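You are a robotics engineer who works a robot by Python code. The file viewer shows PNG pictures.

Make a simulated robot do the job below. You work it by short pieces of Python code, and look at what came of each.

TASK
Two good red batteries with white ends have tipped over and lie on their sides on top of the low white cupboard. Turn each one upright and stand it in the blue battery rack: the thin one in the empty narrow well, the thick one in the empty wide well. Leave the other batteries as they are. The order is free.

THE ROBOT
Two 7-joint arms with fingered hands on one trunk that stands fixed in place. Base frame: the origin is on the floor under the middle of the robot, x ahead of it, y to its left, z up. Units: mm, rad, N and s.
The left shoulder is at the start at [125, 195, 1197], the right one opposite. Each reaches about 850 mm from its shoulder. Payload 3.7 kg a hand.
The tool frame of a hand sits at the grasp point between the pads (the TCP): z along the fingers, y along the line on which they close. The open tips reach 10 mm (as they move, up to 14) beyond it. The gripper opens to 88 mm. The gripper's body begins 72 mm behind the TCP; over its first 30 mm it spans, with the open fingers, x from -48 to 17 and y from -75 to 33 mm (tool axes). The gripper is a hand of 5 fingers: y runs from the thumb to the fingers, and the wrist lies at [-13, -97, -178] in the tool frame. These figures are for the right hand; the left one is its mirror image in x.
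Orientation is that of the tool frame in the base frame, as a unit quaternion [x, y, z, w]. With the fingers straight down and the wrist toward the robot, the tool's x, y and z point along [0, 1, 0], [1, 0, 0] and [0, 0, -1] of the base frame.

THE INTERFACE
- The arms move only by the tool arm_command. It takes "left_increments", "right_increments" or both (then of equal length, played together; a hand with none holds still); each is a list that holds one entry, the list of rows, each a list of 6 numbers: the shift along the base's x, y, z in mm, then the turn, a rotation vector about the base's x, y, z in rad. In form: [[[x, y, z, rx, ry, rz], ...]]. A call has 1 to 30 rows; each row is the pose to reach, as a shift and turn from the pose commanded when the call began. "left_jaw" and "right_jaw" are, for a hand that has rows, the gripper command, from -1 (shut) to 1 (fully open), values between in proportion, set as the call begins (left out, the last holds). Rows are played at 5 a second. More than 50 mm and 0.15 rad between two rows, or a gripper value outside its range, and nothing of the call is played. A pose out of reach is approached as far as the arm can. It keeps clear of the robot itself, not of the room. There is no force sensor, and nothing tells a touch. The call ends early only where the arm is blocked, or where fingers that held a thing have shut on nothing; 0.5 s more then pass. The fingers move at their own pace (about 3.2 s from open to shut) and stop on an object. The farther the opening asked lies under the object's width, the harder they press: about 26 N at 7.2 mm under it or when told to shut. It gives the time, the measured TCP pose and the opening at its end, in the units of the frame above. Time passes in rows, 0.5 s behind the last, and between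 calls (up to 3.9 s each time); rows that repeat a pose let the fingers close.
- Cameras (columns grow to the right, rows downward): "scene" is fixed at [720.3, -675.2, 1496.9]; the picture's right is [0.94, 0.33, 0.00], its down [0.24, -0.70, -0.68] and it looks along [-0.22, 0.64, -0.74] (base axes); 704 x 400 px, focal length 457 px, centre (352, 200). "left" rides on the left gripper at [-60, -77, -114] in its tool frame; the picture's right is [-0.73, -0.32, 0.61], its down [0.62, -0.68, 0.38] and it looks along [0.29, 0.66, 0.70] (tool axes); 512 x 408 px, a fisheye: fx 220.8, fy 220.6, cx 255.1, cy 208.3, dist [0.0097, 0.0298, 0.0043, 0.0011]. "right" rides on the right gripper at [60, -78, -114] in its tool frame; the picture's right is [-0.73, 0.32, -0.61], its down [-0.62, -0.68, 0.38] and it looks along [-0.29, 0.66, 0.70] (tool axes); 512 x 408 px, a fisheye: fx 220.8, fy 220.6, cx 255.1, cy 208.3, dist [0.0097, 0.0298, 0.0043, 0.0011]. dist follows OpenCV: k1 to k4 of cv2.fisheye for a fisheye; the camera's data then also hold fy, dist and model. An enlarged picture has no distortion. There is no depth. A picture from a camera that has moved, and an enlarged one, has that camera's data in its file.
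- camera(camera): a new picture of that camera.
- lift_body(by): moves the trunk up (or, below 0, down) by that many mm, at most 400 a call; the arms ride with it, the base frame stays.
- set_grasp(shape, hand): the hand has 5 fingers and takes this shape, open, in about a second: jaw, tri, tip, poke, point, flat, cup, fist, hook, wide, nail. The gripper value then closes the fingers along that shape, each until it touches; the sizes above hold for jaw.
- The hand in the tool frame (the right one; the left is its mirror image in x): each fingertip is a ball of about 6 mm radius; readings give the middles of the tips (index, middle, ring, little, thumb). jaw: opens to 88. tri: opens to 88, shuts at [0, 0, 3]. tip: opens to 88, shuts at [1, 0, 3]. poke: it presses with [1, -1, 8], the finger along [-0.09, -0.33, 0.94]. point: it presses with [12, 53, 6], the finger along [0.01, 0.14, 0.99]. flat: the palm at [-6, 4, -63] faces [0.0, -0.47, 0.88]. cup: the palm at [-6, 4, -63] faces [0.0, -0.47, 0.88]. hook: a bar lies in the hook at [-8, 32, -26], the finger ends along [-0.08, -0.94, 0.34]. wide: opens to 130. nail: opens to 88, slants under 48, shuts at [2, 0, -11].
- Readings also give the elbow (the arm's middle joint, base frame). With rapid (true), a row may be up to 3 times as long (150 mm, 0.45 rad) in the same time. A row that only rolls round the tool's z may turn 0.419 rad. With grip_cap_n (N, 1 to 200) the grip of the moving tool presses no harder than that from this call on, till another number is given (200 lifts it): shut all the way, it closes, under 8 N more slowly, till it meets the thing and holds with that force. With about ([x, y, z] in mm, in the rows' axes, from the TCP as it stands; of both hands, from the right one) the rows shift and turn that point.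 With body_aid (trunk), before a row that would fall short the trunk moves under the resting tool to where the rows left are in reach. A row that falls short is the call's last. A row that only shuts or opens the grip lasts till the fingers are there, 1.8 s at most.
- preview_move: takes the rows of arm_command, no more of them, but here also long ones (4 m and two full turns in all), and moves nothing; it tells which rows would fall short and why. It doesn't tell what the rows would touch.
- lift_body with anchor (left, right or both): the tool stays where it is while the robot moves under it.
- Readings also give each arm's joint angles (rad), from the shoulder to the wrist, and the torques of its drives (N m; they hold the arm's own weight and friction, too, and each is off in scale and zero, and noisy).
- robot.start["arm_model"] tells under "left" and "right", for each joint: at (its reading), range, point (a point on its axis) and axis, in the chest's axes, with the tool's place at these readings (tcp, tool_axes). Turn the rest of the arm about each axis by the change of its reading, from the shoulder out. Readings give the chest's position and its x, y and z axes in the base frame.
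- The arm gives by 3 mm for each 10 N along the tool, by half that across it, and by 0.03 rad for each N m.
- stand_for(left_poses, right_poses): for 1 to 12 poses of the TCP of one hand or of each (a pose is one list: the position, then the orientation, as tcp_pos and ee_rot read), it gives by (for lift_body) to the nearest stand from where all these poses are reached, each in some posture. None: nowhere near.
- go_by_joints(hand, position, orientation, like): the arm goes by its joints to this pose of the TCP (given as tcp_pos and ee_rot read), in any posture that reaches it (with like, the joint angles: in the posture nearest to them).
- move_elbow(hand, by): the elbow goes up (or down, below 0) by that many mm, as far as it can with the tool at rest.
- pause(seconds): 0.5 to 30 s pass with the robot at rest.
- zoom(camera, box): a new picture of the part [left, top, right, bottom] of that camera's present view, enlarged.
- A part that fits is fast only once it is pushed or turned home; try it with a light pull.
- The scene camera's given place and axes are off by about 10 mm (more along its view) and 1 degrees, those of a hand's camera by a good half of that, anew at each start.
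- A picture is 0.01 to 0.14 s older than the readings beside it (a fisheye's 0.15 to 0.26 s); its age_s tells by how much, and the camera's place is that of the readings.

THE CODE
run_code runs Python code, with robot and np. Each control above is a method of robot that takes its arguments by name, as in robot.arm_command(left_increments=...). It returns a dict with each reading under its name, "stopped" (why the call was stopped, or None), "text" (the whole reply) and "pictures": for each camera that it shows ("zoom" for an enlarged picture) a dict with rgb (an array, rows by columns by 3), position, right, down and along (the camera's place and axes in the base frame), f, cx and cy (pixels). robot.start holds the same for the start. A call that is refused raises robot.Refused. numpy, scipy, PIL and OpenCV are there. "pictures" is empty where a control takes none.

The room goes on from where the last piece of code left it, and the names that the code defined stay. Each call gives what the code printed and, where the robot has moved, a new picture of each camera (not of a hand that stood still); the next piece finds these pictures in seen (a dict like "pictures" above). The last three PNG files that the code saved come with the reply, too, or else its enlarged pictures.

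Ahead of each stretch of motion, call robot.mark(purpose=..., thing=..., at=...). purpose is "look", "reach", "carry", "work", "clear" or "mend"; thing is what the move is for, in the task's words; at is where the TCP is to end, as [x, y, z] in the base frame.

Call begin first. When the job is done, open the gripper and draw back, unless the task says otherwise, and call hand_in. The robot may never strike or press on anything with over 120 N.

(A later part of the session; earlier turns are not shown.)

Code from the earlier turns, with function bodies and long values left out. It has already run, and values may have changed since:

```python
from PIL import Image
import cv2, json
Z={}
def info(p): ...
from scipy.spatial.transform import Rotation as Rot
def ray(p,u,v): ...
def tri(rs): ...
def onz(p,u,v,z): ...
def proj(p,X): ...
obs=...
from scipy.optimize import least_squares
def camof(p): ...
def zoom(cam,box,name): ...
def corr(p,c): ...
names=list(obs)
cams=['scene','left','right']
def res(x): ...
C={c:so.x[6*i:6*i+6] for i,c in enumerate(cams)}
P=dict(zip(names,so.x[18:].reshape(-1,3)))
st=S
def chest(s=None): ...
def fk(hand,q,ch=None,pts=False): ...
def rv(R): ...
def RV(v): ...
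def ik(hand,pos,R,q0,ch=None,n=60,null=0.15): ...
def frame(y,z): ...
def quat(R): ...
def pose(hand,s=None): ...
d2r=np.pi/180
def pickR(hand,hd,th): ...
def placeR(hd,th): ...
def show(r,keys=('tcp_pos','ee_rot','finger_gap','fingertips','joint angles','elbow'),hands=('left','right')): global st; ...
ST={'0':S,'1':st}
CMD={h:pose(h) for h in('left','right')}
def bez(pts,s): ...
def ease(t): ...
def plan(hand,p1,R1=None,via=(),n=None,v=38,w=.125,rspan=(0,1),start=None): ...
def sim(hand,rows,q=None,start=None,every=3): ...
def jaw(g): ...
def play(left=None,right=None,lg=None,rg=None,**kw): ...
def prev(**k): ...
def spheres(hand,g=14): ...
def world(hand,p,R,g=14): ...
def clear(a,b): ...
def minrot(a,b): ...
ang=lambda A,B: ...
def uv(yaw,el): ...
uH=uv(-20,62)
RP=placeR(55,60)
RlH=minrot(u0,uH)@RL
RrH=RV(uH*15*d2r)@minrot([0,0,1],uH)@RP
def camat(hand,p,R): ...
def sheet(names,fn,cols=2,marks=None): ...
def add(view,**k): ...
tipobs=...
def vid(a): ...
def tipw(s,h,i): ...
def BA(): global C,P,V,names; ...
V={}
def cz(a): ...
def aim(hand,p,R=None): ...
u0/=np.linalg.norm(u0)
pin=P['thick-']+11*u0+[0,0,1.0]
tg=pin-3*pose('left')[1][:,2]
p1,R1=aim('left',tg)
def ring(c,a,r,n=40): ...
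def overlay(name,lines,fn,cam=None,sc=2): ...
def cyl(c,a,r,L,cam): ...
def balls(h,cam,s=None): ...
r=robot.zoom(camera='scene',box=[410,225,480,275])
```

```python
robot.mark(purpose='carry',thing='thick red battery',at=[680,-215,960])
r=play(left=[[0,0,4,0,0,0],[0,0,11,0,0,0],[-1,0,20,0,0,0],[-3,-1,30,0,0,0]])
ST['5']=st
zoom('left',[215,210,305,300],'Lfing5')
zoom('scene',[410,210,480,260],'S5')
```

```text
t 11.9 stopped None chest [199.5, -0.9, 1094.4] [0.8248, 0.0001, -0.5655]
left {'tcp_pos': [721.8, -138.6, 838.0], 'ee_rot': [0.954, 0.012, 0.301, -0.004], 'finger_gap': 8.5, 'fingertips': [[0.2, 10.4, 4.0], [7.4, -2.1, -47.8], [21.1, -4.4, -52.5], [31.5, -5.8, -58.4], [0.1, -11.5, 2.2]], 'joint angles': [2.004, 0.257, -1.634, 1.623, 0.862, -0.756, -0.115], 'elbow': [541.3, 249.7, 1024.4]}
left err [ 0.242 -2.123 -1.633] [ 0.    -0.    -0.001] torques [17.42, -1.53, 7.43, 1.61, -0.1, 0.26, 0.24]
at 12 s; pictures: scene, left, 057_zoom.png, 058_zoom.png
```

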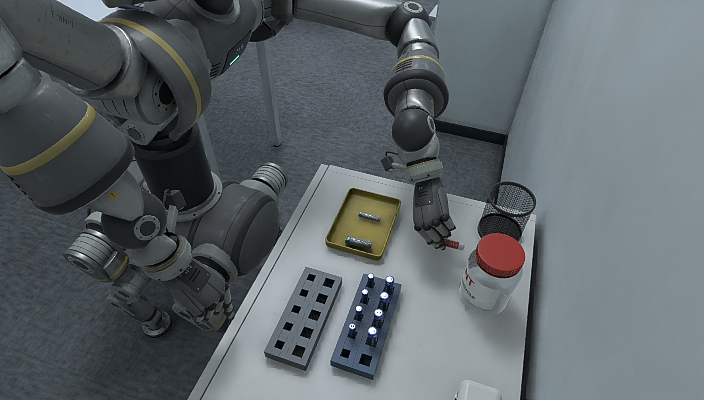

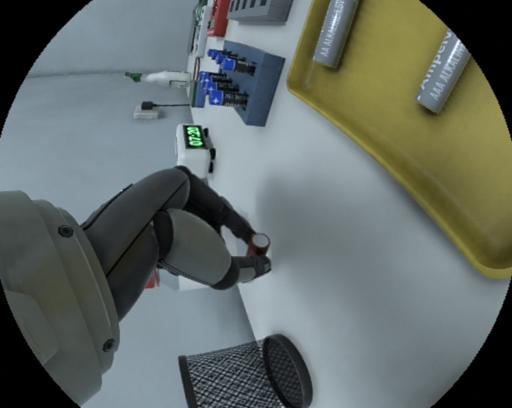

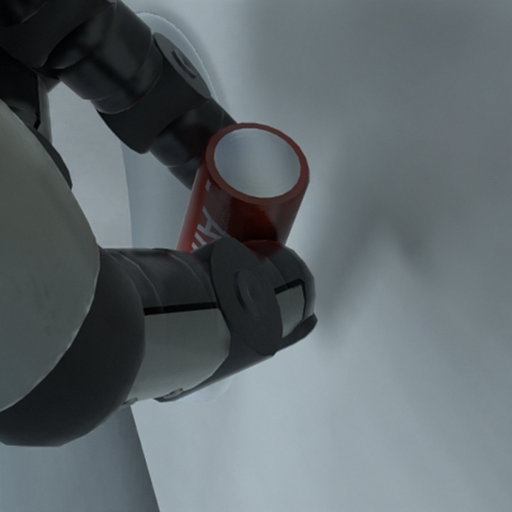

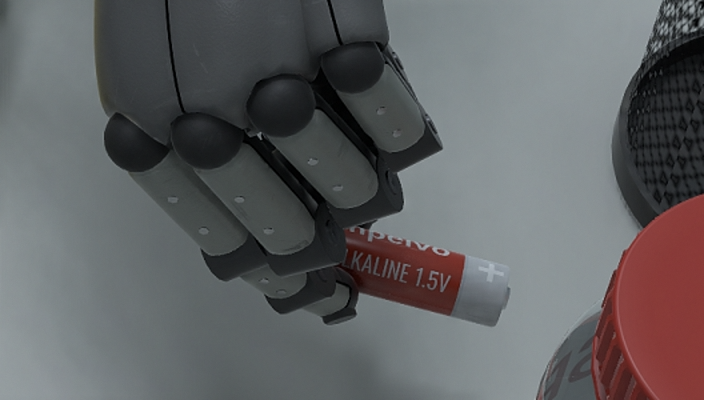

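```python
def lowest(hand,rows,g=14,start=None):
    p0,R0=start or CMD[hand];o=[]
    for r in rows:
        W=world(hand,p0+r[:3],RV(r[3:])@R0,g);i=np.argmin(W[:,2]-W[:,3]);o.append((int(i),int(W[i,0]),int(W[i,1]),int(W[i,2]-W[i,3])))
    print(o)
rows=plan('left',[685,-195,985],RlH,via=[[705,-145,940]],rspan=(0.08,1),v=30,w=.12)
print(len(rows));sim('left',rows);lowest('left',rows);prev(left=rows)
Rw=RV(.6*rv(RrH@CMD['right'][1].T))@CMD['right'][1];pw=np.array([600,-375,990.])
qw=ik('right',pw,Rw,[1.6,1.3,-.7,1.9,1.6,-1.45,.8]);print(qw)
cc=camat('right',pw,Rw);print(proj(cc,[P['wellN'],P['wellW'],P['c2']]))
```

```text
14
0 [ 720.412 -137.113  846.487] [ 2.008  0.265 -1.618  1.639  0.872 -0.772 -0.123] 0.0 0.67 [ 540.  252. 1028.]
3 [ 713.799 -142.55   882.673] [ 2.007  0.282 -1.578  1.758  0.664 -0.841 -0.076] 0.0 0.68 [ 540.  258. 1029.]
6 [ 704.14  -155.369  926.158] [ 1.975  0.281 -1.561  1.887  0.305 -0.913 -0.065] 0.0 0.63 [ 538.  257. 1019.]
9 [ 693.974 -174.286  961.502] [ 1.926  0.253 -1.569  1.935 -0.038 -0.931 -0.114] 0.0 0.58 [ 536.  248. 1003.]
12 [ 686.375 -191.602  981.831] [ 1.878  0.222 -1.578  1.919 -0.287 -0.898 -0.162] 0.0 0.59 [533. 238. 987.]
13 [ 685. -195.  985.] [ 1.866  0.216 -1.576  1.912 -0.332 -0.887 -0.173] 0.0 0.6 [532. 236. 983.]
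[(0, 721, -151, 837), (0, 720, -152, 847), (0, 717, -154, 860), (0, 715, -156, 874), (0, 711, -159, 888), (0, 708, -164, 903), (22, 571, -60, 903), (22, 571, -63, 902), (22, 572, -66, 900), (22, 574, -70, 898), (22, 577, -75, 896), (22, 581, -79, 894), (22, 584, -82, 893), (22, 586, -85, 892)]
every row is in reach
left fingertips at the last pose, as now bent (base frame): [[687.0, -207.0, 984.0], [637.0, -187.0, 986.0], [630.0, -185.0, 999.0], [624.0, -185.0, 1008.0], [688.0, -185.0, 986.0]]
(array([ 1.772,  1.438, -0.835,  1.856,  1.672, -1.551,  0.795]), np.float64(4.646892549766925e-13), np.float64(0.45623329801155), array([ 284.748, -522.815, 1075.826]))
[[241.787 242.564]
 [247.312 221.934]
 [261.543 213.81 ]]
at 12 s; pictures: scene
```

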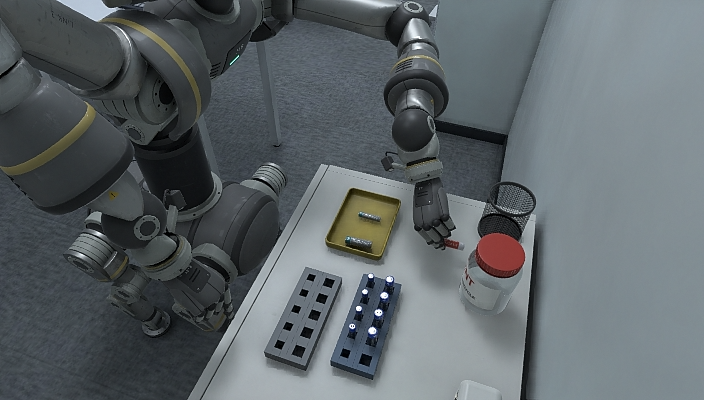

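```python
rows=plan('left',[690,-195,955],RlH,via=[[708,-145,925]],rspan=(0.08,1),v=30,w=.12)
robot.mark(purpose='carry',thing='thick red battery',at=[690,-195,955])
r=play(left=rows)
pw=np.array([600,-372,975.]);qw=ik('right',pw,Rw,qw[0],null=0)
q0=np.array(st['right_joint angles'])
path=[fk('right',q0+s*(qw[0]-q0))[0].round() for s in np.linspace(0,1,7)];print(path)
assert min(p[2] for p in path)>850 and not r['stopped']
robot.mark(purpose='reach',thing='thick red battery',at=pw.tolist())
r=robot.go_by_joints(hand='right',position=pw.tolist(),orientation=quat(Rw),like=qw[0].tolist());show(r)
CMD['right']=(pw,Rw);ST['6']=st
Z['right_6']=dict(robot.camera(camera='right')['pictures']['right'],cam='right')
def zat(cam,X,half,name):
    p=dict(robot.camera(camera=cam)['pictures'][cam],cam=cam);c=proj(corr(p,C[cam]),X).mean(0)
    H,W=p['rgb'].shape[:2]
    return zoom(cam,[max(0,c[0]-half),max(0,c[1]-half),min(W-1,c[0]+half),min(H-1,c[1]+half)],name)
zat('right',[P['wellN'],P['wellW']],40,'Rwell6')
zat('right',[P['n4'],P['w4']],40,'Rfar6')
bc=pose('left')[0]+15*uH
zat('right',bc,40,'Rbat6');zat('scene',bc,35,'Sbat6')
zat('right',pose('right')[0],85,'Rfing6')
sheet(['Rwell6','Rfar6'],'a.png');sheet(['Rbat6','Rfing6'],'b.png');sheet(['Sbat6'],'c.png',1)
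```

```text
t 14.9 stopped None chest [199.8, -0.8, 1094.2] [0.8244, 0.0001, -0.566]
left {'tcp_pos': [687.5, -195.2, 953.1], 'ee_rot': [0.654, -0.089, 0.751, 0.021], 'finger_gap': 8.5, 'fingertips': [[0.2, 10.4, 4.0], [7.4, -2.1, -47.8], [21.1, -4.4, -52.5], [31.5, -5.8, -58.4], [0.1, -11.5, 2.2]], 'joint angles': [1.88, 0.204, -1.676, 1.862, -0.429, -0.887, -0.04], 'elbow': [534.5, 232.3, 981.3]}
left err [-2.5 -0.2 -1.9] [ 0.001  0.003 -0.001] torques [15.7, -2.18, 7.01, 2.45, -0.37, -0.19, 0.21]
[array([ 392., -395.,  855.]), array([ 442., -435.,  859.]), array([ 483., -459.,  866.]), array([ 519., -463.,  876.]), array([ 553., -447.,  894.]), array([ 582., -414.,  926.]), array([ 600., -372.,  975.])]
t 17.7 stopped None chest [200.7, 1.4, 1093.7] [0.8228, 0.0, -0.5683]
left {'tcp_pos': [687.4, -195.0, 953.6], 'ee_rot': [0.655, -0.088, 0.75, 0.021], 'finger_gap': 8.5, 'fingertips': [[0.2, 10.4, 4.0], [7.4, -2.1, -47.8], [21.1, -4.4, -52.5], [31.5, -5.8, -58.4], [0.1, -11.5, 2.2]], 'joint angles': [1.895, 0.204, -1.684, 1.866, -0.426, -0.894, -0.03], 'elbow': [533.1, 232.9, 986.9]}
right {'tcp_pos': [600.5, -371.1, 975.4], 'ee_rot': [0.773, 0.581, -0.003, -0.254], 'finger_gap': 86.0, 'fingertips': [[0.5, 47.9, 2.2], [-8.0, -3.4, -39.5], [-21.9, -6.4, -47.2], [-30.6, -7.4, -51.4], [-0.4, -50.4, 0.9]], 'joint angles': [1.712, 1.447, -0.81, 1.874, 1.663, -1.517, 0.798], 'elbow': [282.1, -524.9, 1069.9]}
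at 18 s; pictures: scene, right, left, a.png, b.png, c.png
```

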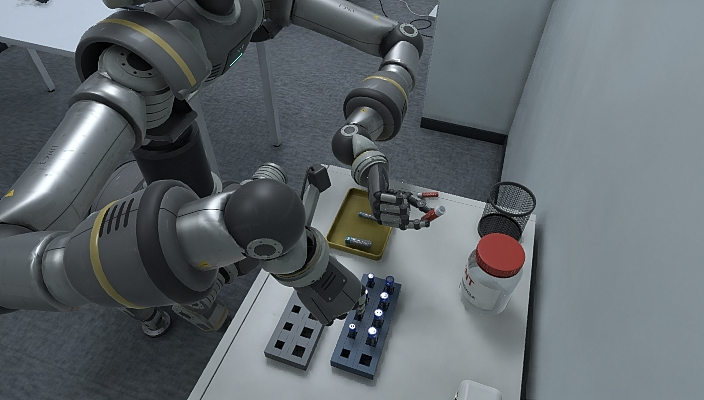

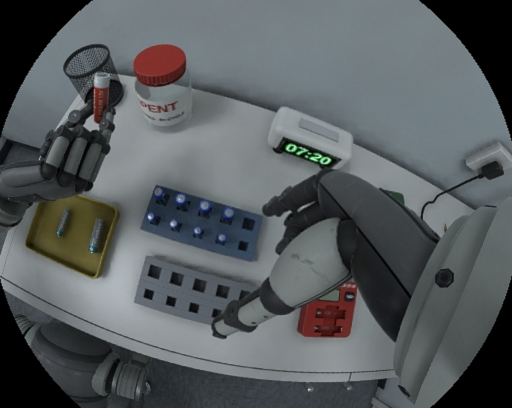

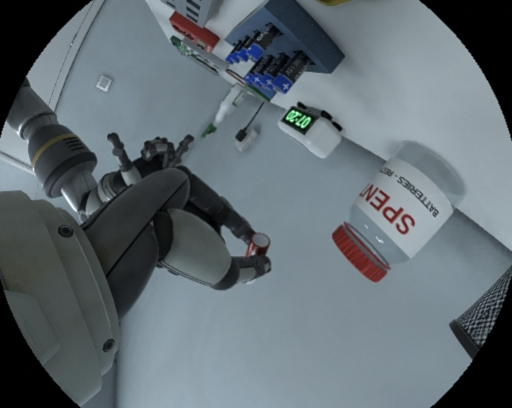

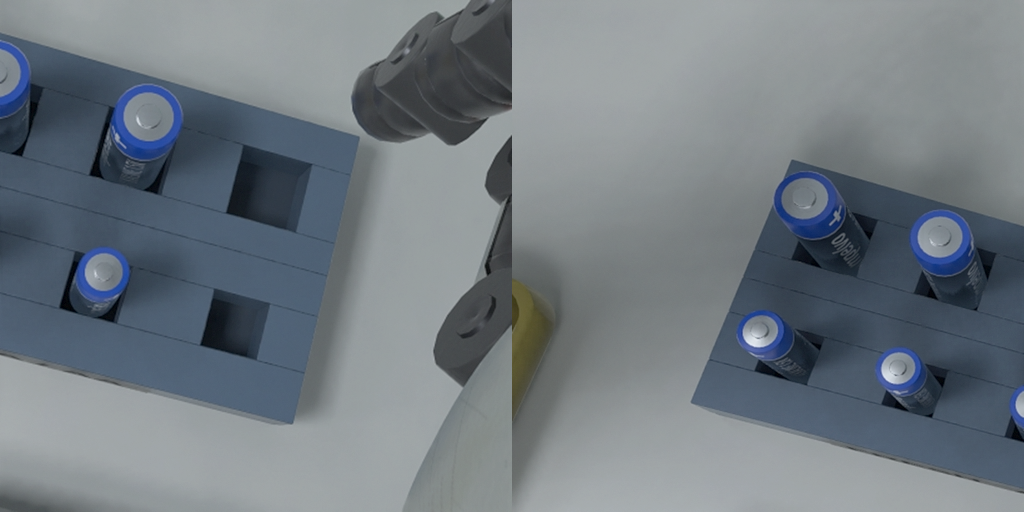

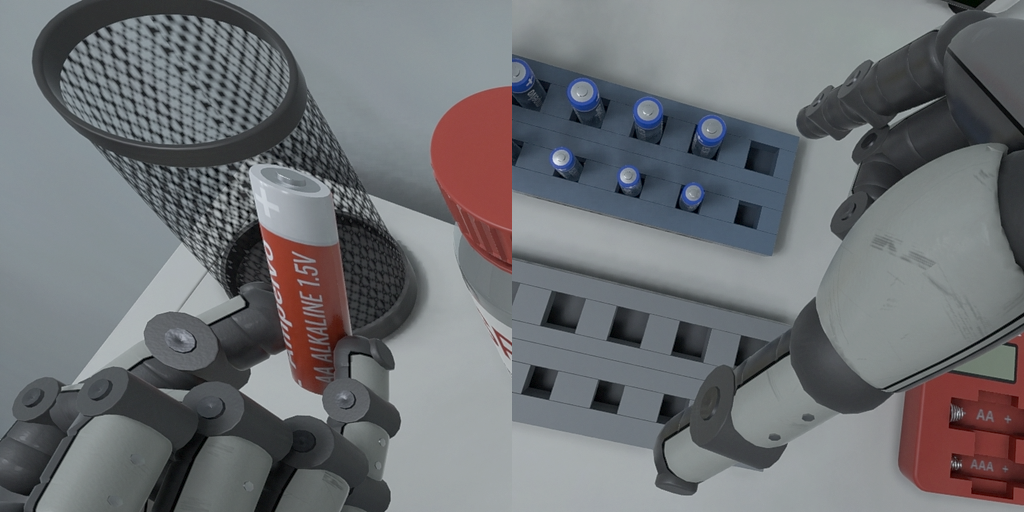

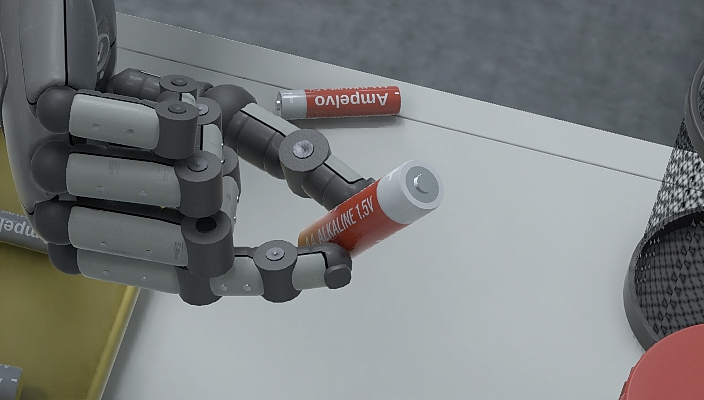

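```python
zoom('left',[215,210,305,300],'Lfing6')
add('Rwell6',wellW=(270,188),wellN=(235.3,324.2),c2=(360,137),c1=(293,423),w1=(148,116),n1=(103,270))
add('Rfar6',c4=(280,159),c3=(179,403),w4=(291,198),n4=(247,329))
add('Rbat6',hnub=(291,177),s1=(179,341),s2=(344,400),s3=(101,390));add('Sbat6',hnub=(424,182),s1=(304,149),s2=(275,254),s3=(176,108))
tipobs+= [('Rwell6','6','right',0,392,101),('Rfing6','6','right',4,168,464)]
BA()
zr=P['wellW'][2]
for cs in([(244,145),(312,164),(297,232),(227,212)],[(214,288),(270,303),(257,360),(200,346)]):print(np.array([onz(cz('Rwell6'),u,v,zr) for u,v in cs]))
```

```text
cost 56.89760911163708 280 135
big tc1 scene0 [5.761 1.367]
tip Lfing2 0 [ 0.017 -0.245  0.436]
tip Lfing1 0 [0.07  0.1   0.132]
tip Lfing1 4 [0.052 1.62  0.912]
tip Lhand1 0 [-0.233 -0.088 -0.09 ]
tip Lhand1 4 [-1.144  0.469  1.09 ]
tip Lfing3 0 [-0.04  -0.1    0.078]
tip Rwell6 0 [-0.518  0.745 -0.314]
tip Rfing6 4 [ 0.065  2.363 -0.282]
scene [ 6.631  4.171 12.793  0.008  0.014 -0.003] [3.042 2.255 1.708 0.003 0.004 0.002]
left [ 3.087 -0.68  -9.059 -0.    -0.014  0.003] [0.65  0.666 0.851 0.003 0.002 0.002]
right [ 1.185 -3.841  1.731  0.012  0.006  0.003] [0.767 0.846 0.877 0.003 0.002 0.002]
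thin+ [649.9 -11.  804.9] [0.6 0.5 0.7]
thin- [690.2   6.  804.9] [1.2 1.2 0.7]
thick+ [ 764.6 -133.6  806.9] [1.3 1.2 0.7]
thick- [ 714.9 -135.6  806.9] [0.6 0.5 0.6]
wellN [ 625.5 -383.1  819.5] [0.7 0.6 0.7]
wellW [ 657.5 -383.2  819.6] [0.7 0.7 0.7]
c1 [ 607.8 -400.9  819.5] [0.7 0.7 0.7]
c2 [ 675.4 -400.8  819.5] [0.8 0.7 0.7]
c3 [ 607.5 -237.5  819.4] [0.6 0.6 0.6]
c4 [ 675.1 -237.2  819.4] [0.6 0.6 0.7]
n1 [ 625.5 -351.3  847.3] [0.7 0.6 0.6]
w1 [ 657.2 -351.2  853.3] [0.7 0.6 0.7]
n4 [ 625.4 -255.3  847.3] [0.6 0.6 0.6]
w4 [ 657.3 -255.   853.3] [0.6 0.6 0.6]
tc1 [442.7  17.7 799.7] [1.8 1.8 0.7]
tc2 [886.1  21.7 799.6] [1.2 1.2 0.7]
b3 [ 607.9 -237.9  799.9] [0.6 0.6 0.6]
b4 [ 675.2 -238.2  799.7] [0.7 1.1 0.7]
kx [ 760.2 -134.2  813.3] [1.2 0.8 1. ]
ko [ 747.6 -131.3  813.1] [1.2 0.8 1. ]
no [664.   -8.3 809.4] [0.7 0.5 0.9]
hnub [ 711.6 -200.5  986.6] [0.8 1.2 1.1]
s1 [ 677.4 -173.5  959.7] [0.7 1.4 1.4]
s2 [ 678.3 -209.   954.8] [0.7 1.2 1.4]
s3 [ 645.4 -199.7  990. ] [0.7 1.6 1.5]
[[ 665.566 -374.925  819.551]
 [ 665.648 -391.385  819.551]
 [ 649.254 -391.759  819.551]
 [ 649.377 -375.048  819.551]]
[[ 631.97  -376.547  819.551]
 [ 632.    -389.634  819.551]
 [ 619.062 -389.867  819.551]
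 [ 618.834 -376.783  819.551]]
at 18 s; pictures: 076_zoom.png
```

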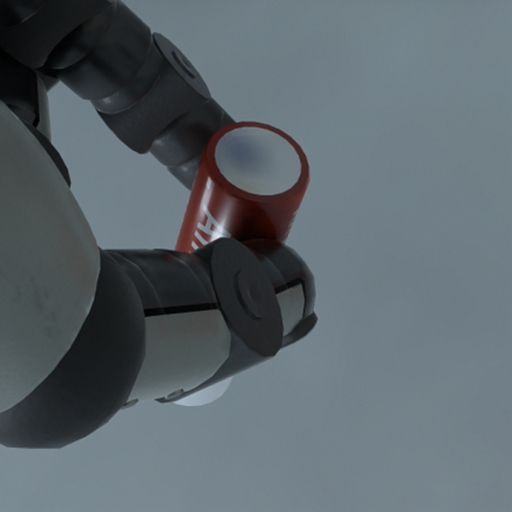

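```python
def fitcyl(c0,a0,r,pts=(),edges=(),prior=None,camf=None):
    camf=camf or cz
    a0=np.array(a0)/np.linalg.norm(a0);e=np.cross(a0,[.3,.5,.1]);e/=np.linalg.norm(e);f=np.cross(a0,e)
    PR=[(ray(camf(n),u,v),s) for n,u,v,s in pts];ER=[ray(camf(n),u,v) for n,u,v in edges]
    def un(x):
        a=a0+x[3]*e+x[4]*f;return x[:3],a/np.linalg.norm(a)
    def res(x):
        c,a=un(x);o_=[]
        for (o,d),s in PR:o_+=list(np.cross(c+s*a-o,d))
        for o,d in ER:
            n=np.cross(a,d);o_.append(abs((c-o)@n)/np.linalg.norm(n)-r)
        if prior:o_+=list(prior(c,a))
        return np.array(o_)
    so=least_squares(res,np.r_[c0,0,0],x_scale='jac');print('res',so.fun.round(2));return un(so.x)
pl,Rl=pose('left')
cB,aB=fitcyl(pl-10*uH,uH,7.1,pts=[('Rbat6',291,177,50.5),('Sbat6',424,182,50.5),('Lfing6',257,160,0)],
 edges=[('Rbat6',259,226),('Rbat6',339,244),('Rbat6',289,360),('Rbat6',350,325),('Sbat6',378,180),('Sbat6',407,226),('Sbat6',310,226),('Lfing6',178,242),('Lfing6',289,235)])
print(cB,aB,uH,'in tool',Rl.T@(cB-pl),Rl.T@aB)
RrH=RV(aB*15*d2r)@minrot([0,0,1],aB)@RP
pinR=cB+38*aB;tR=pinR-RrH@np.array([0,-.7,3]);print(tR,RrH)
A=world('left',pl,Rl,12);D=clear(A,world('right',tR,RrH,21));print(np.sort(D.ravel())[:8],np.unravel_index(D.argmin(),D.shape))
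preR=tR-32*RrH[:,2]
rowsR=plan('right',preR,RrH,via=[preR-80*RrH[:,2]+[-25,-25,0]],rspan=(0,.85),v=32)
print(len(rowsR));sim('right',rowsR)
p0,R0=CMD['right']
B=np.c_[[cB+s*aB for s in(5,15,25,35,45)],np.full(5,8.)]
print([int(clear(np.vstack([A,B]),world('right',p0+r[:3],RV(r[3:])@R0,max(22,49-2.7*i))).min()) for i,r in enumerate(rowsR)])
prev(right=np.vstack([rowsR,np.r_[tR-p0,rowsR[-1,3:]]]))
```

```text
res [-0.19  0.43  0.29 -0.06 -0.13 -0.12 -0.55 -0.42  0.1   0.45 -0.27  0.28 -0.46 -0.58  0.43 -1.25  0.48 -0.23]
[ 686.73  -194.903  944.021] [ 0.488 -0.125  0.864] [ 0.441 -0.161  0.883] in tool [-9.363  1.005 -1.881] [ 0.794 -0.039  0.607]
[ 706.631 -201.612  978.805] [[ 0.529  0.808 -0.258]
 [ 0.754 -0.308  0.58 ]
 [ 0.389 -0.502 -0.773]]
[20.38  23.604 24.197 25.813 27.29  27.542 29.353 29.574] (np.int64(5), np.int64(5))
10
0 [ 611.465 -363.466  984.182] [ 1.744  1.393 -0.804  1.844  1.645 -1.558  0.829] 0.0 0.45 [ 299. -517. 1068.]
3 [ 667.11  -313.895 1020.941] [ 1.918  1.136 -0.841  1.685  1.574 -1.701  1.   ] 0.0 0.31 [ 377. -486. 1061.]
6 [ 706.381 -255.75  1024.704] [ 1.994  0.979 -0.924  1.602  1.549 -1.675  1.187] 0.0 0.33 [ 423. -456. 1063.]
9 [ 714.901 -220.167 1003.53 ] [ 1.988  0.936 -0.989  1.632  1.531 -1.603  1.282] 0.0 0.4 [ 434. -447. 1058.]
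[138, 124, 111, 97, 84, 72, 57, 42, 30, 21]
every row is in reach
right fingertips at the last pose, as now bent (base frame): [[745.0, -215.0, 953.0], [710.0, -229.0, 1007.0], [703.0, -243.0, 1010.0], [699.0, -252.0, 1011.0], [666.0, -186.0, 1003.0]]
at 18 s; pictures: scene
```

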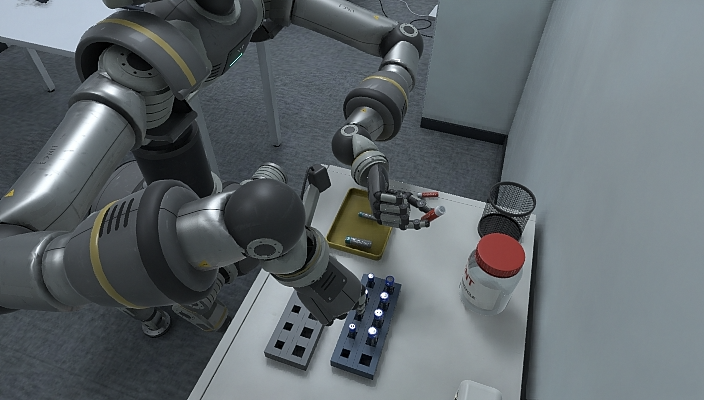

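```python
rowsR=plan('right',preR,RrH,via=[preR-70*RrH[:,2]+[-20,-25,0]],rspan=(0,.85),n=12)
robot.mark(purpose='reach',thing='thick red battery',at=tR.tolist())
r=play(right=rowsR,rg=28);ST['7']=st;print(pose('left')[0])
zat('right',cB+35*aB,45,'Rbat7');zat('left',cB+35*aB,60,'Lbat7');zat('scene',cB+35*aB,40,'Sbat7')
```

```text
t 20.6 stopped None chest [200.5, 1.4, 1093.7] [0.823, 0.0, -0.5681]
right {'tcp_pos': [714.8, -218.3, 1003.5], 'ee_rot': [0.808, 0.485, 0.041, -0.333], 'finger_gap': 28.0, 'fingertips': [[0.3, 19.8, 3.0], [-6.7, -2.3, -39.9], [-21.0, -6.7, -46.1], [-31.4, -7.6, -51.9], [-0.1, -21.0, 1.9]], 'joint angles': [1.894, 0.888, -0.84, 1.637, 1.457, -1.681, 1.279], 'elbow': [443.2, -440.9, 1037.6]}
right err [-0.101  1.867 -0.03 ] [-0.002 -0.004  0.002] torques [16.6, 2.87, 7.5, 1.92, 0.03, 0.37, 0.0]
[ 688.9 -196.2  954.6]
at 21 s; pictures: scene, right, 081_zoom.png, 083_zoom.png, 085_zoom.png
```

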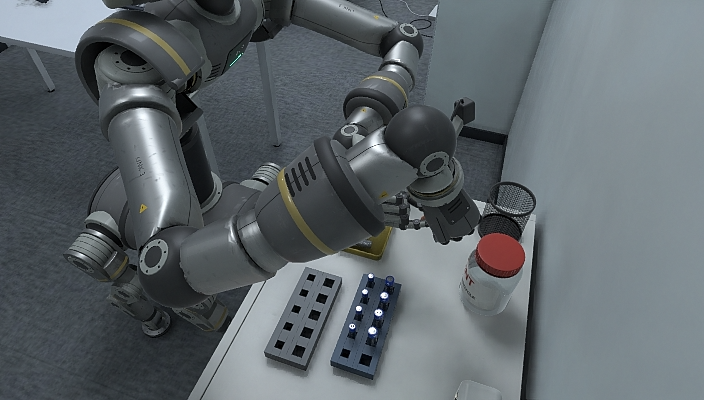

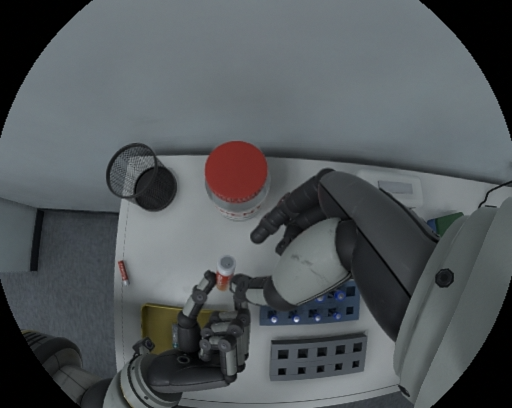

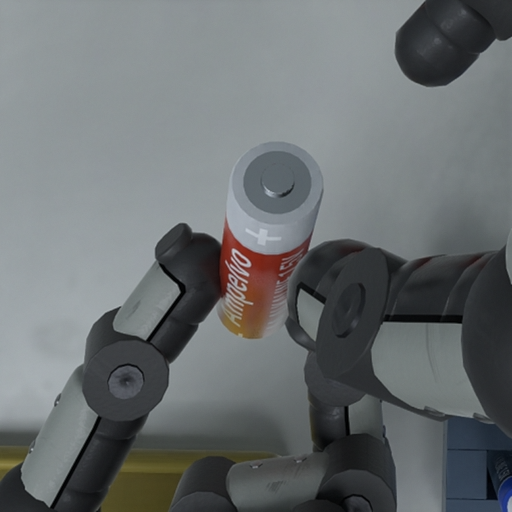

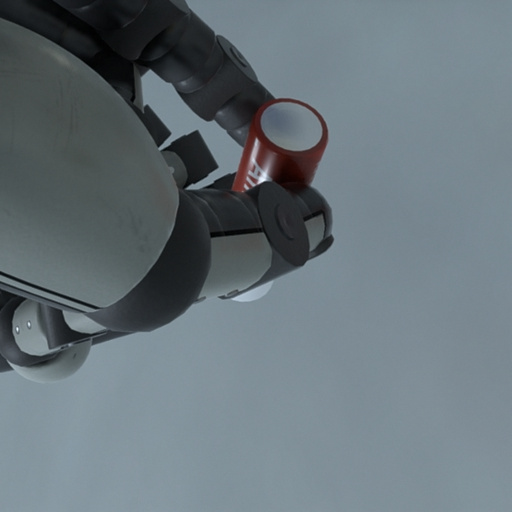

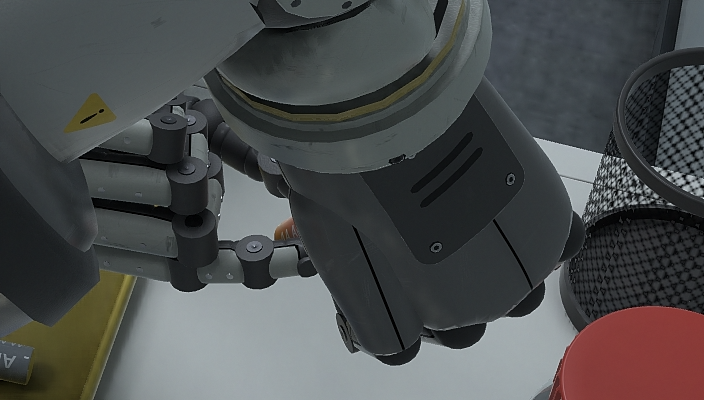

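```python
cBt,aBt=Rl.T@(cB-pl),Rl.T@aB
pl,Rl=pose('left');cB,aB=pl+Rl@cBt,Rl@aBt
zat('right',[P['thin+'],P['thin-']],24,'Rthin7');zat('right',[P['n4'],P['n1']],55,'Rrack7')
sheet(['Rthin7','Rrack7'],'a.png')
overlay('Rbat7',cyl(cB,aB,7.1,49.3,cz('Rbat7'))+balls('right',cz('Rbat7'))+balls('left',cz('Rbat7')),'b.png')
o,d=ray(cz('Rbat7'),278,179);X=cB+50.5*aB;e=o+d*((X-o)@d)-X;print(e,pose('right')[1].T@e)
```

```text
[-0.293  1.814  0.174] [ 1.285 -0.884  0.988]
at 21 s; pictures: a.png, b.png
```

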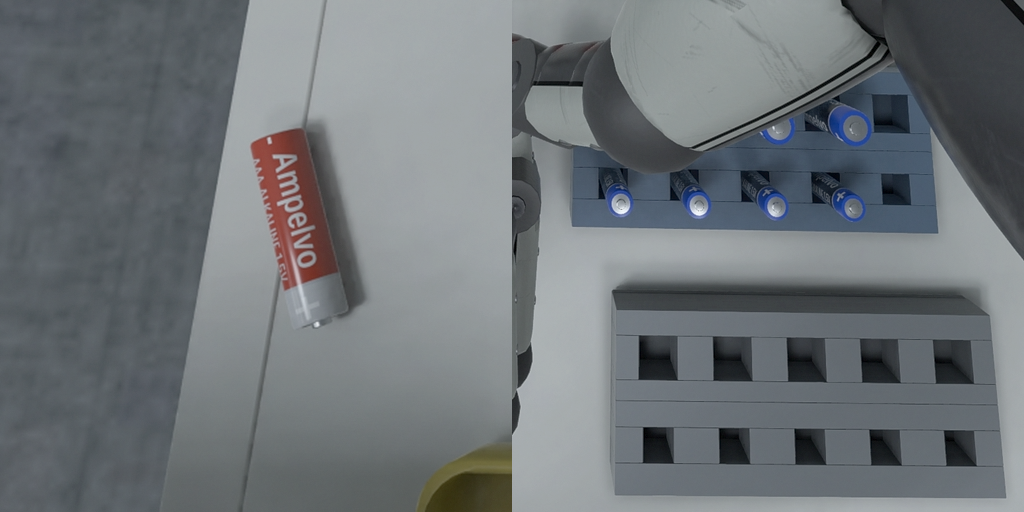

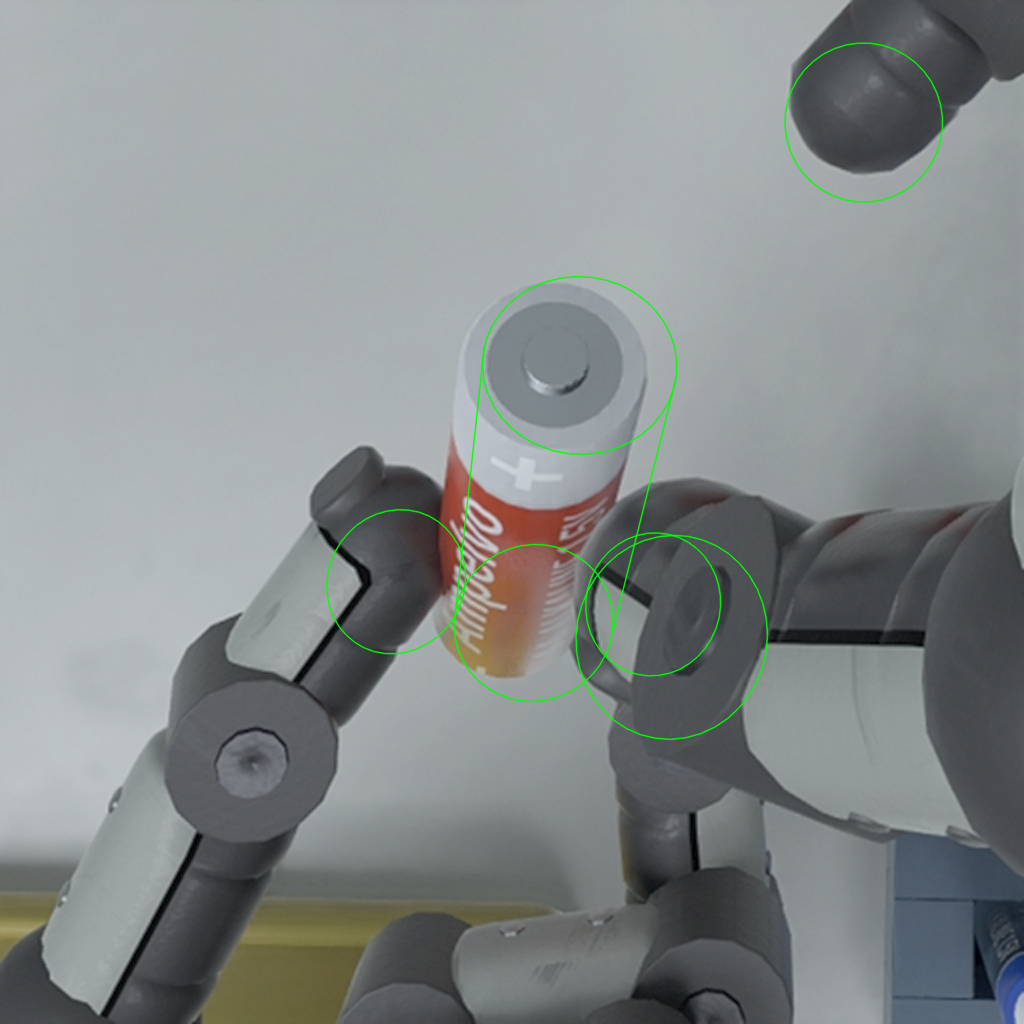

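```python
add('Rthin7',thin_p=(320,324),no=(308,261),thin_m=(278,137))
add('Rrack7',n4=(109,204),n1=(343,209),w1=(343,129),wellN=(384,190),wellW=(378.5,114),c1=(426,233),c3=(60,226))
add('Rbat7',hnubb=(278,179),s1b=(126,382));add('Sbat7',s2b=(255,246),s3b=(169,121))
tipobs+=[('Rbat7','7','right',0,434,48)]
tipobs=[t for t in tipobs if not(t[3]==4 and t[0]!='Lhand1')]
dl=pose('left',ST['7'])[0]-pose('left',ST['6'])[0]
def extra(P):
    D=np.array([P[k+'b']-P[k] for k in('hnub','s1','s2','s3')]);m=D.mean(0)
    return list(((D-m)/.15).ravel())+list((m-dl)/.5)
for k in('hnub','s1','s2','s3'):P[k+'b']=P[k]+dl
def BA(only=None):
    global C,P,V,names
    names=[k for k in obs if len(obs[k])>1 or k in P]
    vs=sorted({vid(o[0]) for k in names for o in obs[k] if camof(Z[o[0]])!='scene'})
    views={o[0] for k in names for o in obs[k]}
    nv=len(vs)
    def unpack(x):return {c:x[6*i:6*i+6] for i,c in enumerate(cams)},dict(zip(vs,x[18:18+6*nv].reshape(-1,6))),dict(zip(names,x[18+6*nv:].reshape(-1,3)))
    def res(x,verbose=False):
        C,V,P=unpack(x);r=[]
        for c in cams:
            s=1 if c=='scene' else .55
            r+=list(C[c][:3]/(np.array([7,7,12])*s))+list(C[c][3:]/(.012*s))
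        for v in vs:r+=list(V[v][:3]/.35)+list(V[v][3:]/.0015)
        cc={a:corr(Z[a],C[camof(Z[a])]+V.get(vid(a),0)) for a in views}
        for k in names:
            for a,u,v in obs[k]:
                sg=1.2 if k not in('thick+','thin-','tc1') else 3
                if a=='thin':sg*=3
                e=proj(cc[a],P[k])[0]-[u,v];r+=list(e/sg)
                if verbose and np.linalg.norm(e)>2.5*sg:print('big',k,a,e)
        for a,s,h,i,u,v in tipobs:
            o,d=ray(corr(Z[a],C[camof(Z[a])]),u,v);e=np.cross(tipw(ST[s],h,i)-o,d);r+=list(e/.6)
            if verbose:print('tip',a,i,e)
        zs=[P[k][2] for k in['c1','c2','c3','c4','wellN','wellW']];r+=list((zs-np.mean(zs))/.2)
        zs=[P['thin+'][2]-5.25,P['thin-'][2]-5.25,P['thick+'][2]-7.2,P['thick-'][2]-7.2,P['tc1'][2],P['tc2'][2],P['b3'][2],P['b4'][2]];r+=list((zs-np.mean(zs))/.3)
        r+=[(P['n1'][2]-P['n4'][2])/.2,(P['w1'][2]-P['w4'][2])/.2]+extra(P)
        return np.array(r)
    x0=np.r_[np.concatenate([C[c] for c in cams]),np.zeros(6*nv),np.concatenate([P[k] if k in P else tri([ray(cz(a),u,w) for a,u,w in obs[k]])[0] for k in names])]
    so=least_squares(res,x0,x_scale='jac',loss='soft_l1',f_scale=2);print('cost',so.cost,len(so.fun),len(x0))
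    res(so.x,True);C,V,P=unpack(so.x)
    sd=np.sqrt(np.diag(np.linalg.inv(so.jac.T@so.jac)));sC,_,sP=unpack(sd)
    for c in cams:print(c,C[c],sC[c])
    for v in vs:print(v[0],V[v][:3].round(2),(V[v][3:]*1000).round(1))
    for k in only or names:print(k,P[k].round(1),sP[k].round(1))
BA(['thin+','thin-','wellN','wellW','hnub','hnubb','b3'])
cB6,aB=fitcyl(cB,aB,7.1,pts=[('Lfing6',257,160,0)],edges=[('Rbat6',259,226),('Rbat6',339,244),('Rbat6',289,360),('Rbat6',350,325),('Lfing6',178,242),('Lfing6',289,235)],prior=lambda c,a:2*(c+50.5*a-P['hnub']))
cB=cB6+P['hnubb']-P['hnub'];print(cB,aB)
pr,Rr=pose('right');tR=cB+38*aB-Rr@np.array([0,-.7,2.7]);print(tR,Rr.T@aB)
```

```text
cost 60.24421988760423 326 153
tip Lfing2 0 [ 0.012 -0.239  0.418]
tip Lfing1 0 [0.062 0.004 0.071]
tip Lhand1 0 [ 0.283 -0.105 -0.197]
tip Lhand1 4 [-0.562  0.572  1.022]
tip Lfing3 0 [-0.041 -0.098  0.072]
tip Rwell6 0 [-0.265  1.298 -0.344]
tip Rbat7 0 [ 0.265 -1.183  0.078]
scene [ 6.11   0.113 10.801  0.004  0.014 -0.001] [1.942 2.002 1.303 0.002 0.002 0.002]
left [ 3.315 -0.516 -9.647  0.001 -0.015  0.004] [0.556 0.553 0.755 0.002 0.002 0.002]
right [ 0.169 -4.233 -0.683  0.007  0.008  0.004] [0.594 0.577 0.636 0.002 0.002 0.001]
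left [ 0.11 -0.34  0.17] [ 1.  -0.8 -2. ]
left [ 0.11  0.09 -0.  ] [-0.3  0.7  0.9]
left [-0.62  0.18 -0.18] [-0.7 -1.4  1.1]
left [ 0.18  0.25 -0.04] [-0.7  0.5 -0.1]
right [-0.   -0.1  -0.32] [ 1.4 -0.9  0.5]
right [-0.2   0.17 -0.07] [-0.6 -0.8 -0.5]
right [-0.   -0.01  1.05] [ 1.   2.2 -1.1]
right [ 0.14 -0.05 -0.2 ] [-1.7  0.1  1.5]
thin+ [649.9 -10.9 805. ] [0.5 0.4 0.5]
thin- [690.1   5.6 805. ] [0.7 0.8 0.6]
wellN [ 624.6 -383.3  819.8] [0.6 0.5 0.6]
wellW [ 656.8 -383.4  819.8] [0.6 0.5 0.6]
hnub [ 711.3 -199.3  986.9] [0.5 0.6 0.7]
hnubb [ 711.5 -199.9  987.8] [0.5 0.5 0.8]
b3 [ 607.3 -237.6  800. ] [0.5 0.5 0.5]
res [-0.25  0.04  0.44  0.05  0.2  -0.26  0.06  0.51 -0.14  0.01 -0.13  0.13]
[ 685.63  -194.509  944.805] [ 0.512 -0.108  0.852]
[ 706.341 -200.373  978.936] [ 0.52   0.024 -0.854]
at 21 s; pictures: none, as the robot has not moved
```

```python
p1,R1=aim('right',tR)
robot.mark(purpose='reach',thing='thick red battery',at=tR.tolist())
r=play(right=plan('right',p1,R1,n=4),rg=22);ST['8']=st;print(pose('left')[0])
zat('right',cB+35*aB,45,'Rbat8');zat('scene',cB+35*aB,40,'Sbat8')
overlay('Rbat8',cyl(cB,aB,7.1,49.3,cz('Rbat8'))+balls('right',cz('Rbat8')),'b.png');sheet(['Sbat7','Sbat8'],'a.png')
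pr,Rr=pose('right');m=(tipw(st,'right',0)+tipw(st,'right',4))/2;n_=np.cross(Rr[:,1],aB)
print('along',(m-cB)@aB,'y',(m-cB-38*aB)@Rr[:,1],'side',(m-cB)@n_,n_)
```

```text
t 21.7 stopped None chest [200.5, 1.4, 1093.8] [0.8231, 0.0, -0.5679]
right {'tcp_pos': [706.4, -201.8, 979.1], 'ee_rot': [0.808, 0.484, 0.041, -0.333], 'finger_gap': 21.9, 'fingertips': [[-1.0, 16.6, 3.2], [-6.8, -2.4, -39.2], [-21.0, -6.7, -46.1], [-29.7, -7.1, -51.7], [-0.2, -17.4, 1.8]], 'joint angles': [1.852, 0.902, -0.876, 1.714, 1.443, -1.62, 1.337], 'elbow': [439.4, -441.8, 1029.5]}
right err [-0.042  0.44   0.135] [-0.002 -0.003  0.   ] torques [16.14, 2.18, 7.33, 1.94, -0.01, 0.38, 0.03]
[ 689.  -196.1  954.5]
along 38.190392288788956 y 0.7076458926012773 side 1.9559316542473921 [-0.317 -0.945  0.071]
at 22 s; pictures: scene, right, b.png, a.png
```

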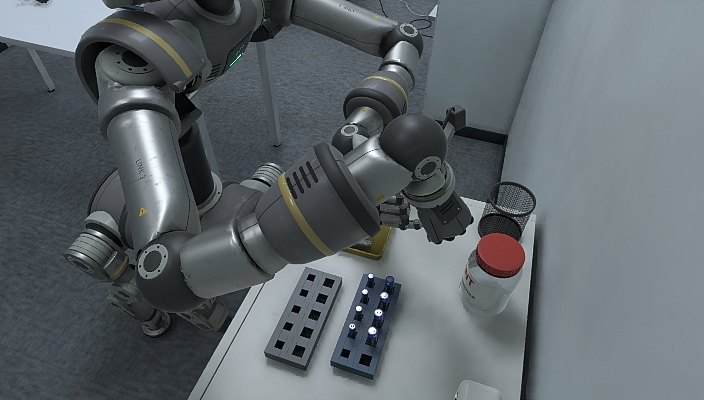

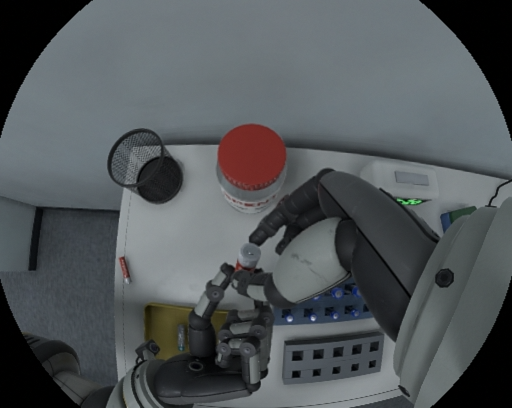

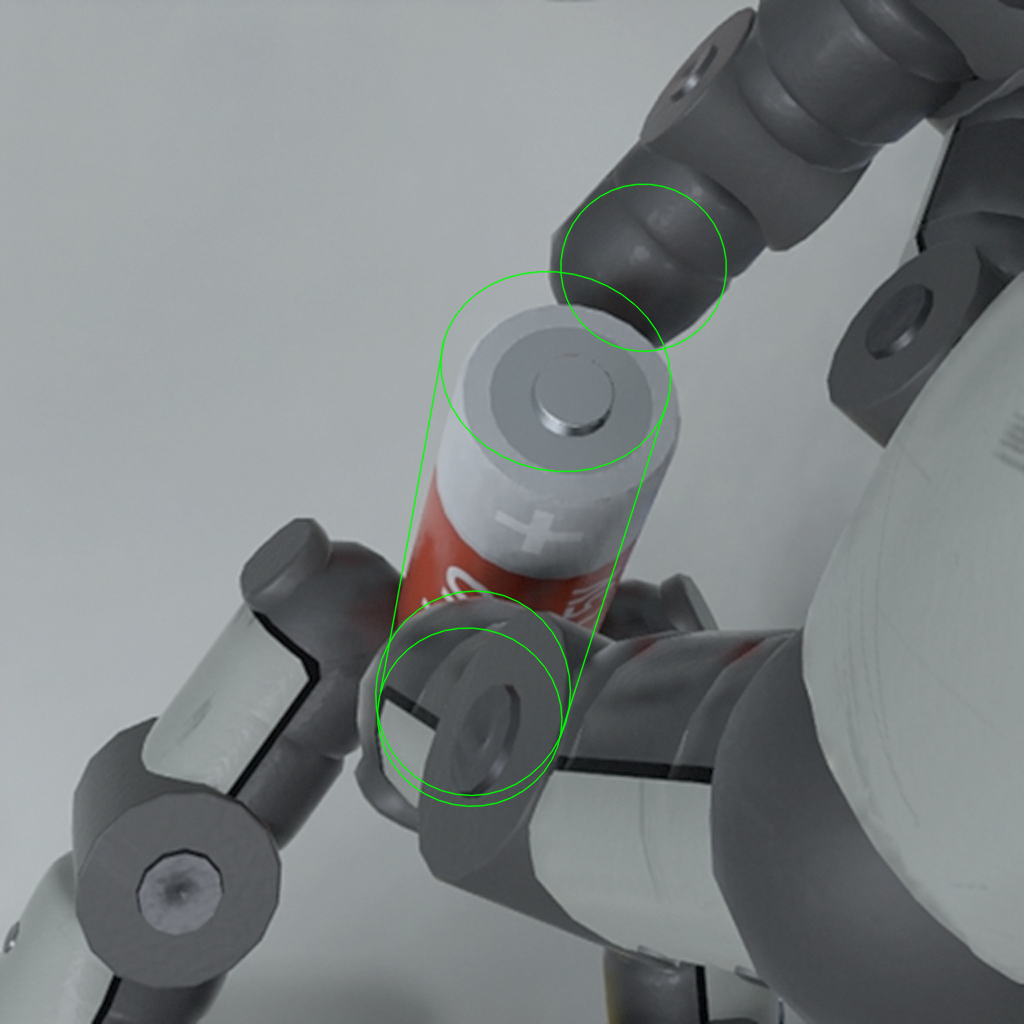

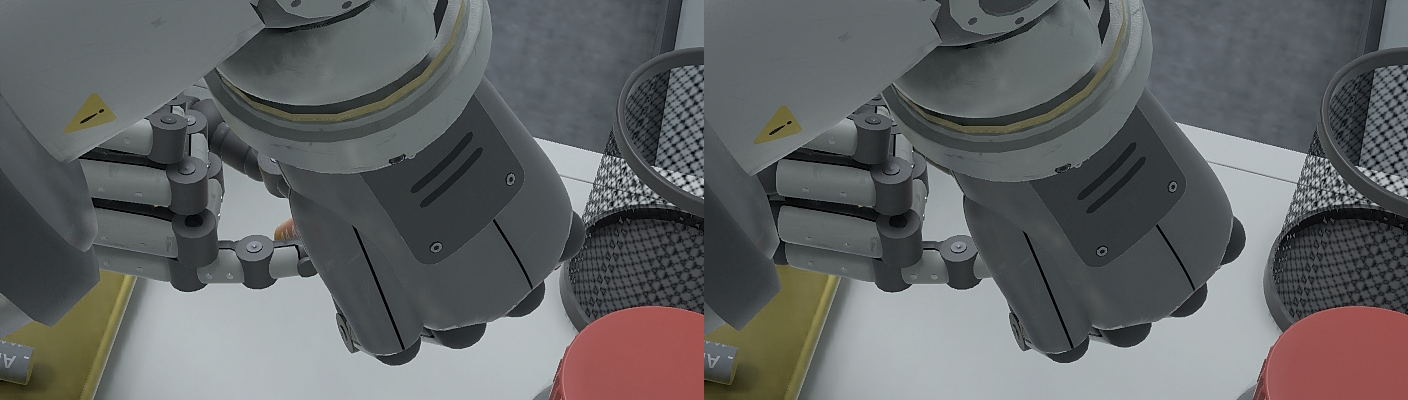

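```python
print(Z['Rbat8']['position'],Z['Rbat8']['age_s'],camat('right',*pose('right'))['position'])
print(proj(cz('Rbat8'),[P['hnubb'],P['s1b']]),[574/2,391/2],[181/2,892/2])
print(Z['Rbat7']['position'],Z['Rthin7']['position'],camat('right',*pose('right',ST['7']))['position'])
zat('right',cB+35*aB,45,'Rbat8b');zoom('left',[215,210,305,300],'Lfing8')
print(Z['Rbat8b']['position'],proj(cz('Rbat8b'),[P['hnubb'],P['s1b']]))
zat('right',[P['n4'],P['n1']],55,'Rrack8');print(proj(cz('Rrack8'),[P['n4'],P['n1'],P['c1'],P['c3']]))
sheet(['Rbat8b','Rrack8'],'a.png');sheet(['Lfing6','Lfing8'],'b.png')
```

```text
[ 703.1 -198.5 1128.5] 0.193 [ 702.697 -198.286 1127.595]
[[278.737 178.599]
 [ 80.886 432.429]] [287.0, 195.5] [90.5, 446.0]
[ 713.7 -214.5 1153.5] [ 713.7 -214.5 1153.5] [ 710.992 -214.78  1151.992]
[ 703.1 -198.5 1128.5] [[278.737 178.599]
 [ 80.886 432.429]]
[[ 97.798 207.023]
 [345.932 212.428]
 [428.781 239.207]
 [ 42.076 231.47 ]]
at 22 s; pictures: a.png, b.png
```

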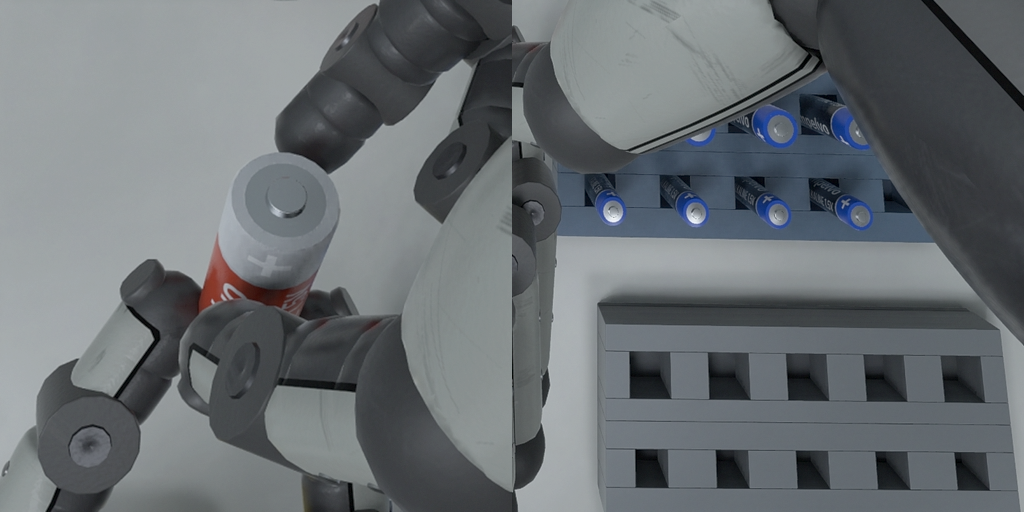

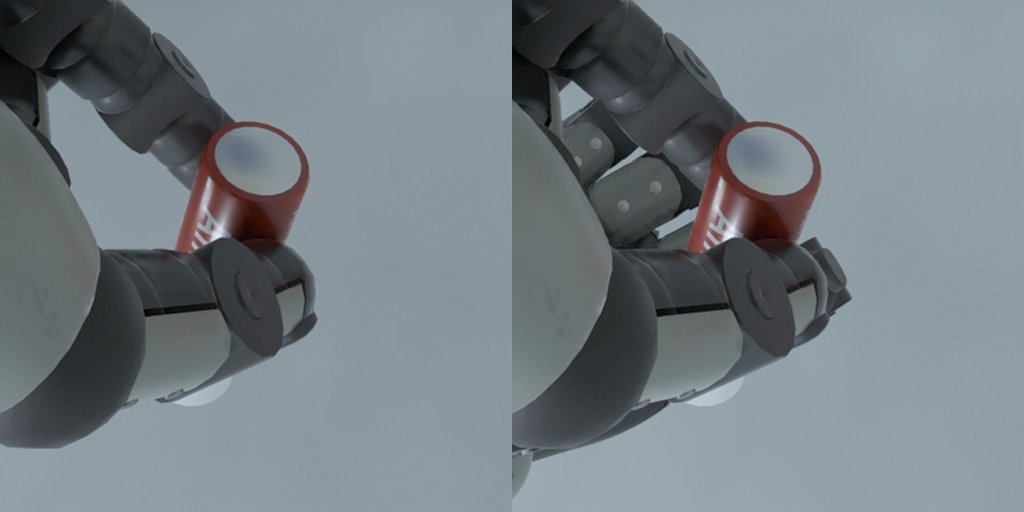

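```python
NOM={'right':dict(position=np.array([60,-78,-114.])),'left':dict(position=np.array([-60,-77,-114.]))}
for h in NOM:
    ps=[];Rs=[]
    for s,n in {'right':[('0','right0'),('1','Rrack1'),('6','Rwell6'),('7','Rbat7'),('8','Rbat8')],'left':[('0','left0'),('1','Lbat1'),('2','Lthick2'),('3','Lfing3'),('6','Lfing6'),('8','Lfing8')]}[h]:
        p,R=pose(h,ST[s]);c=Z[n];ps.append(R.T@(c['position']-p));Rs.append(R.T@np.stack([c['right'],c['down'],c['along']],1))
    Rm=Rot.from_matrix(Rs).mean().as_matrix()
    print(h,np.c_[ps,[1000*rv(r@Rm.T) for r in Rs]])
    NOM[h].update(right=Rm[:,0],down=Rm[:,1],along=Rm[:,2])
def ct(n):
    h=Z[n]['cam'];return corr(dict(Z[n],**NOM[h]),C[h])
pr,Rr=pose('right');at=Rr.T@aB
o,d=ray(ct('Rbat8b'),287,195.5);d0=(Rr.T@(P['hnubb']-pr)-o)@d
for dd in(-2,0,2,4):
    X=o+d*(d0+dd);m=np.array([0,-.6,2.7]);s=(m-X)@at;e=X+s*at-m;print(dd,'from top',-s,'y',e[1],'side',e@np.cross([0,1,0],at))
for n,u,v,s in[('Rbat8b',318,128,'8'),('Rbat7',434,48,'7'),('Rwell6',392,101,'6')]:
    o,d=ray(ct(n),u,v);t=np.array(ST[s]['right_fingertips'][0]);print(t,o+d*((t-o)@d))
```

```text
right [[  58.421  -78.124 -112.073   -0.695    1.412   -2.904]
 [  59.757  -76.909 -112.939   -0.591    0.659    2.345]
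 [  59.397  -78.627 -113.878    1.825   -1.101    1.946]
 [  60.645  -76.767 -113.774   -0.46    -0.06    -0.336]
 [  58.824  -78.183 -113.001   -0.079   -0.909   -1.053]]
left [[ -59.512  -79.116 -111.9     -0.074   -1.484   -3.68 ]
 [ -60.431  -77.126 -113.195   -0.998   -1.385   -0.044]
 [ -60.262  -76.74  -113.36    -0.681   -0.949   -0.054]
 [ -61.221  -77.163 -113.541    0.168    0.553    0.014]
 [ -59.903  -76.145 -111.446    0.777    1.616    1.878]
 [ -60.658  -76.898 -113.301    0.808    1.649    1.887]]
-2 from top 13.358135163579982 y -2.128295083735563 side -0.23387581112427827
0 from top 11.67426293265995 y -1.056234333444893 side -0.3549289667217644
2 from top 9.990390701739923 y 0.01582641684577757 side -0.4759821223192562
4 from top 8.30651847081989 y 1.087887167136448 side -0.5970352779167416
[-1.  16.6  3.2] [ 0.565 17.734  3.128]
[ 0.3 19.8  3. ] [ 0.252 19.692  3.061]
[ 0.5 47.9  2.2] [ 0.703 47.831  2.378]
at 22 s; pictures: none, as the robot has not moved
```

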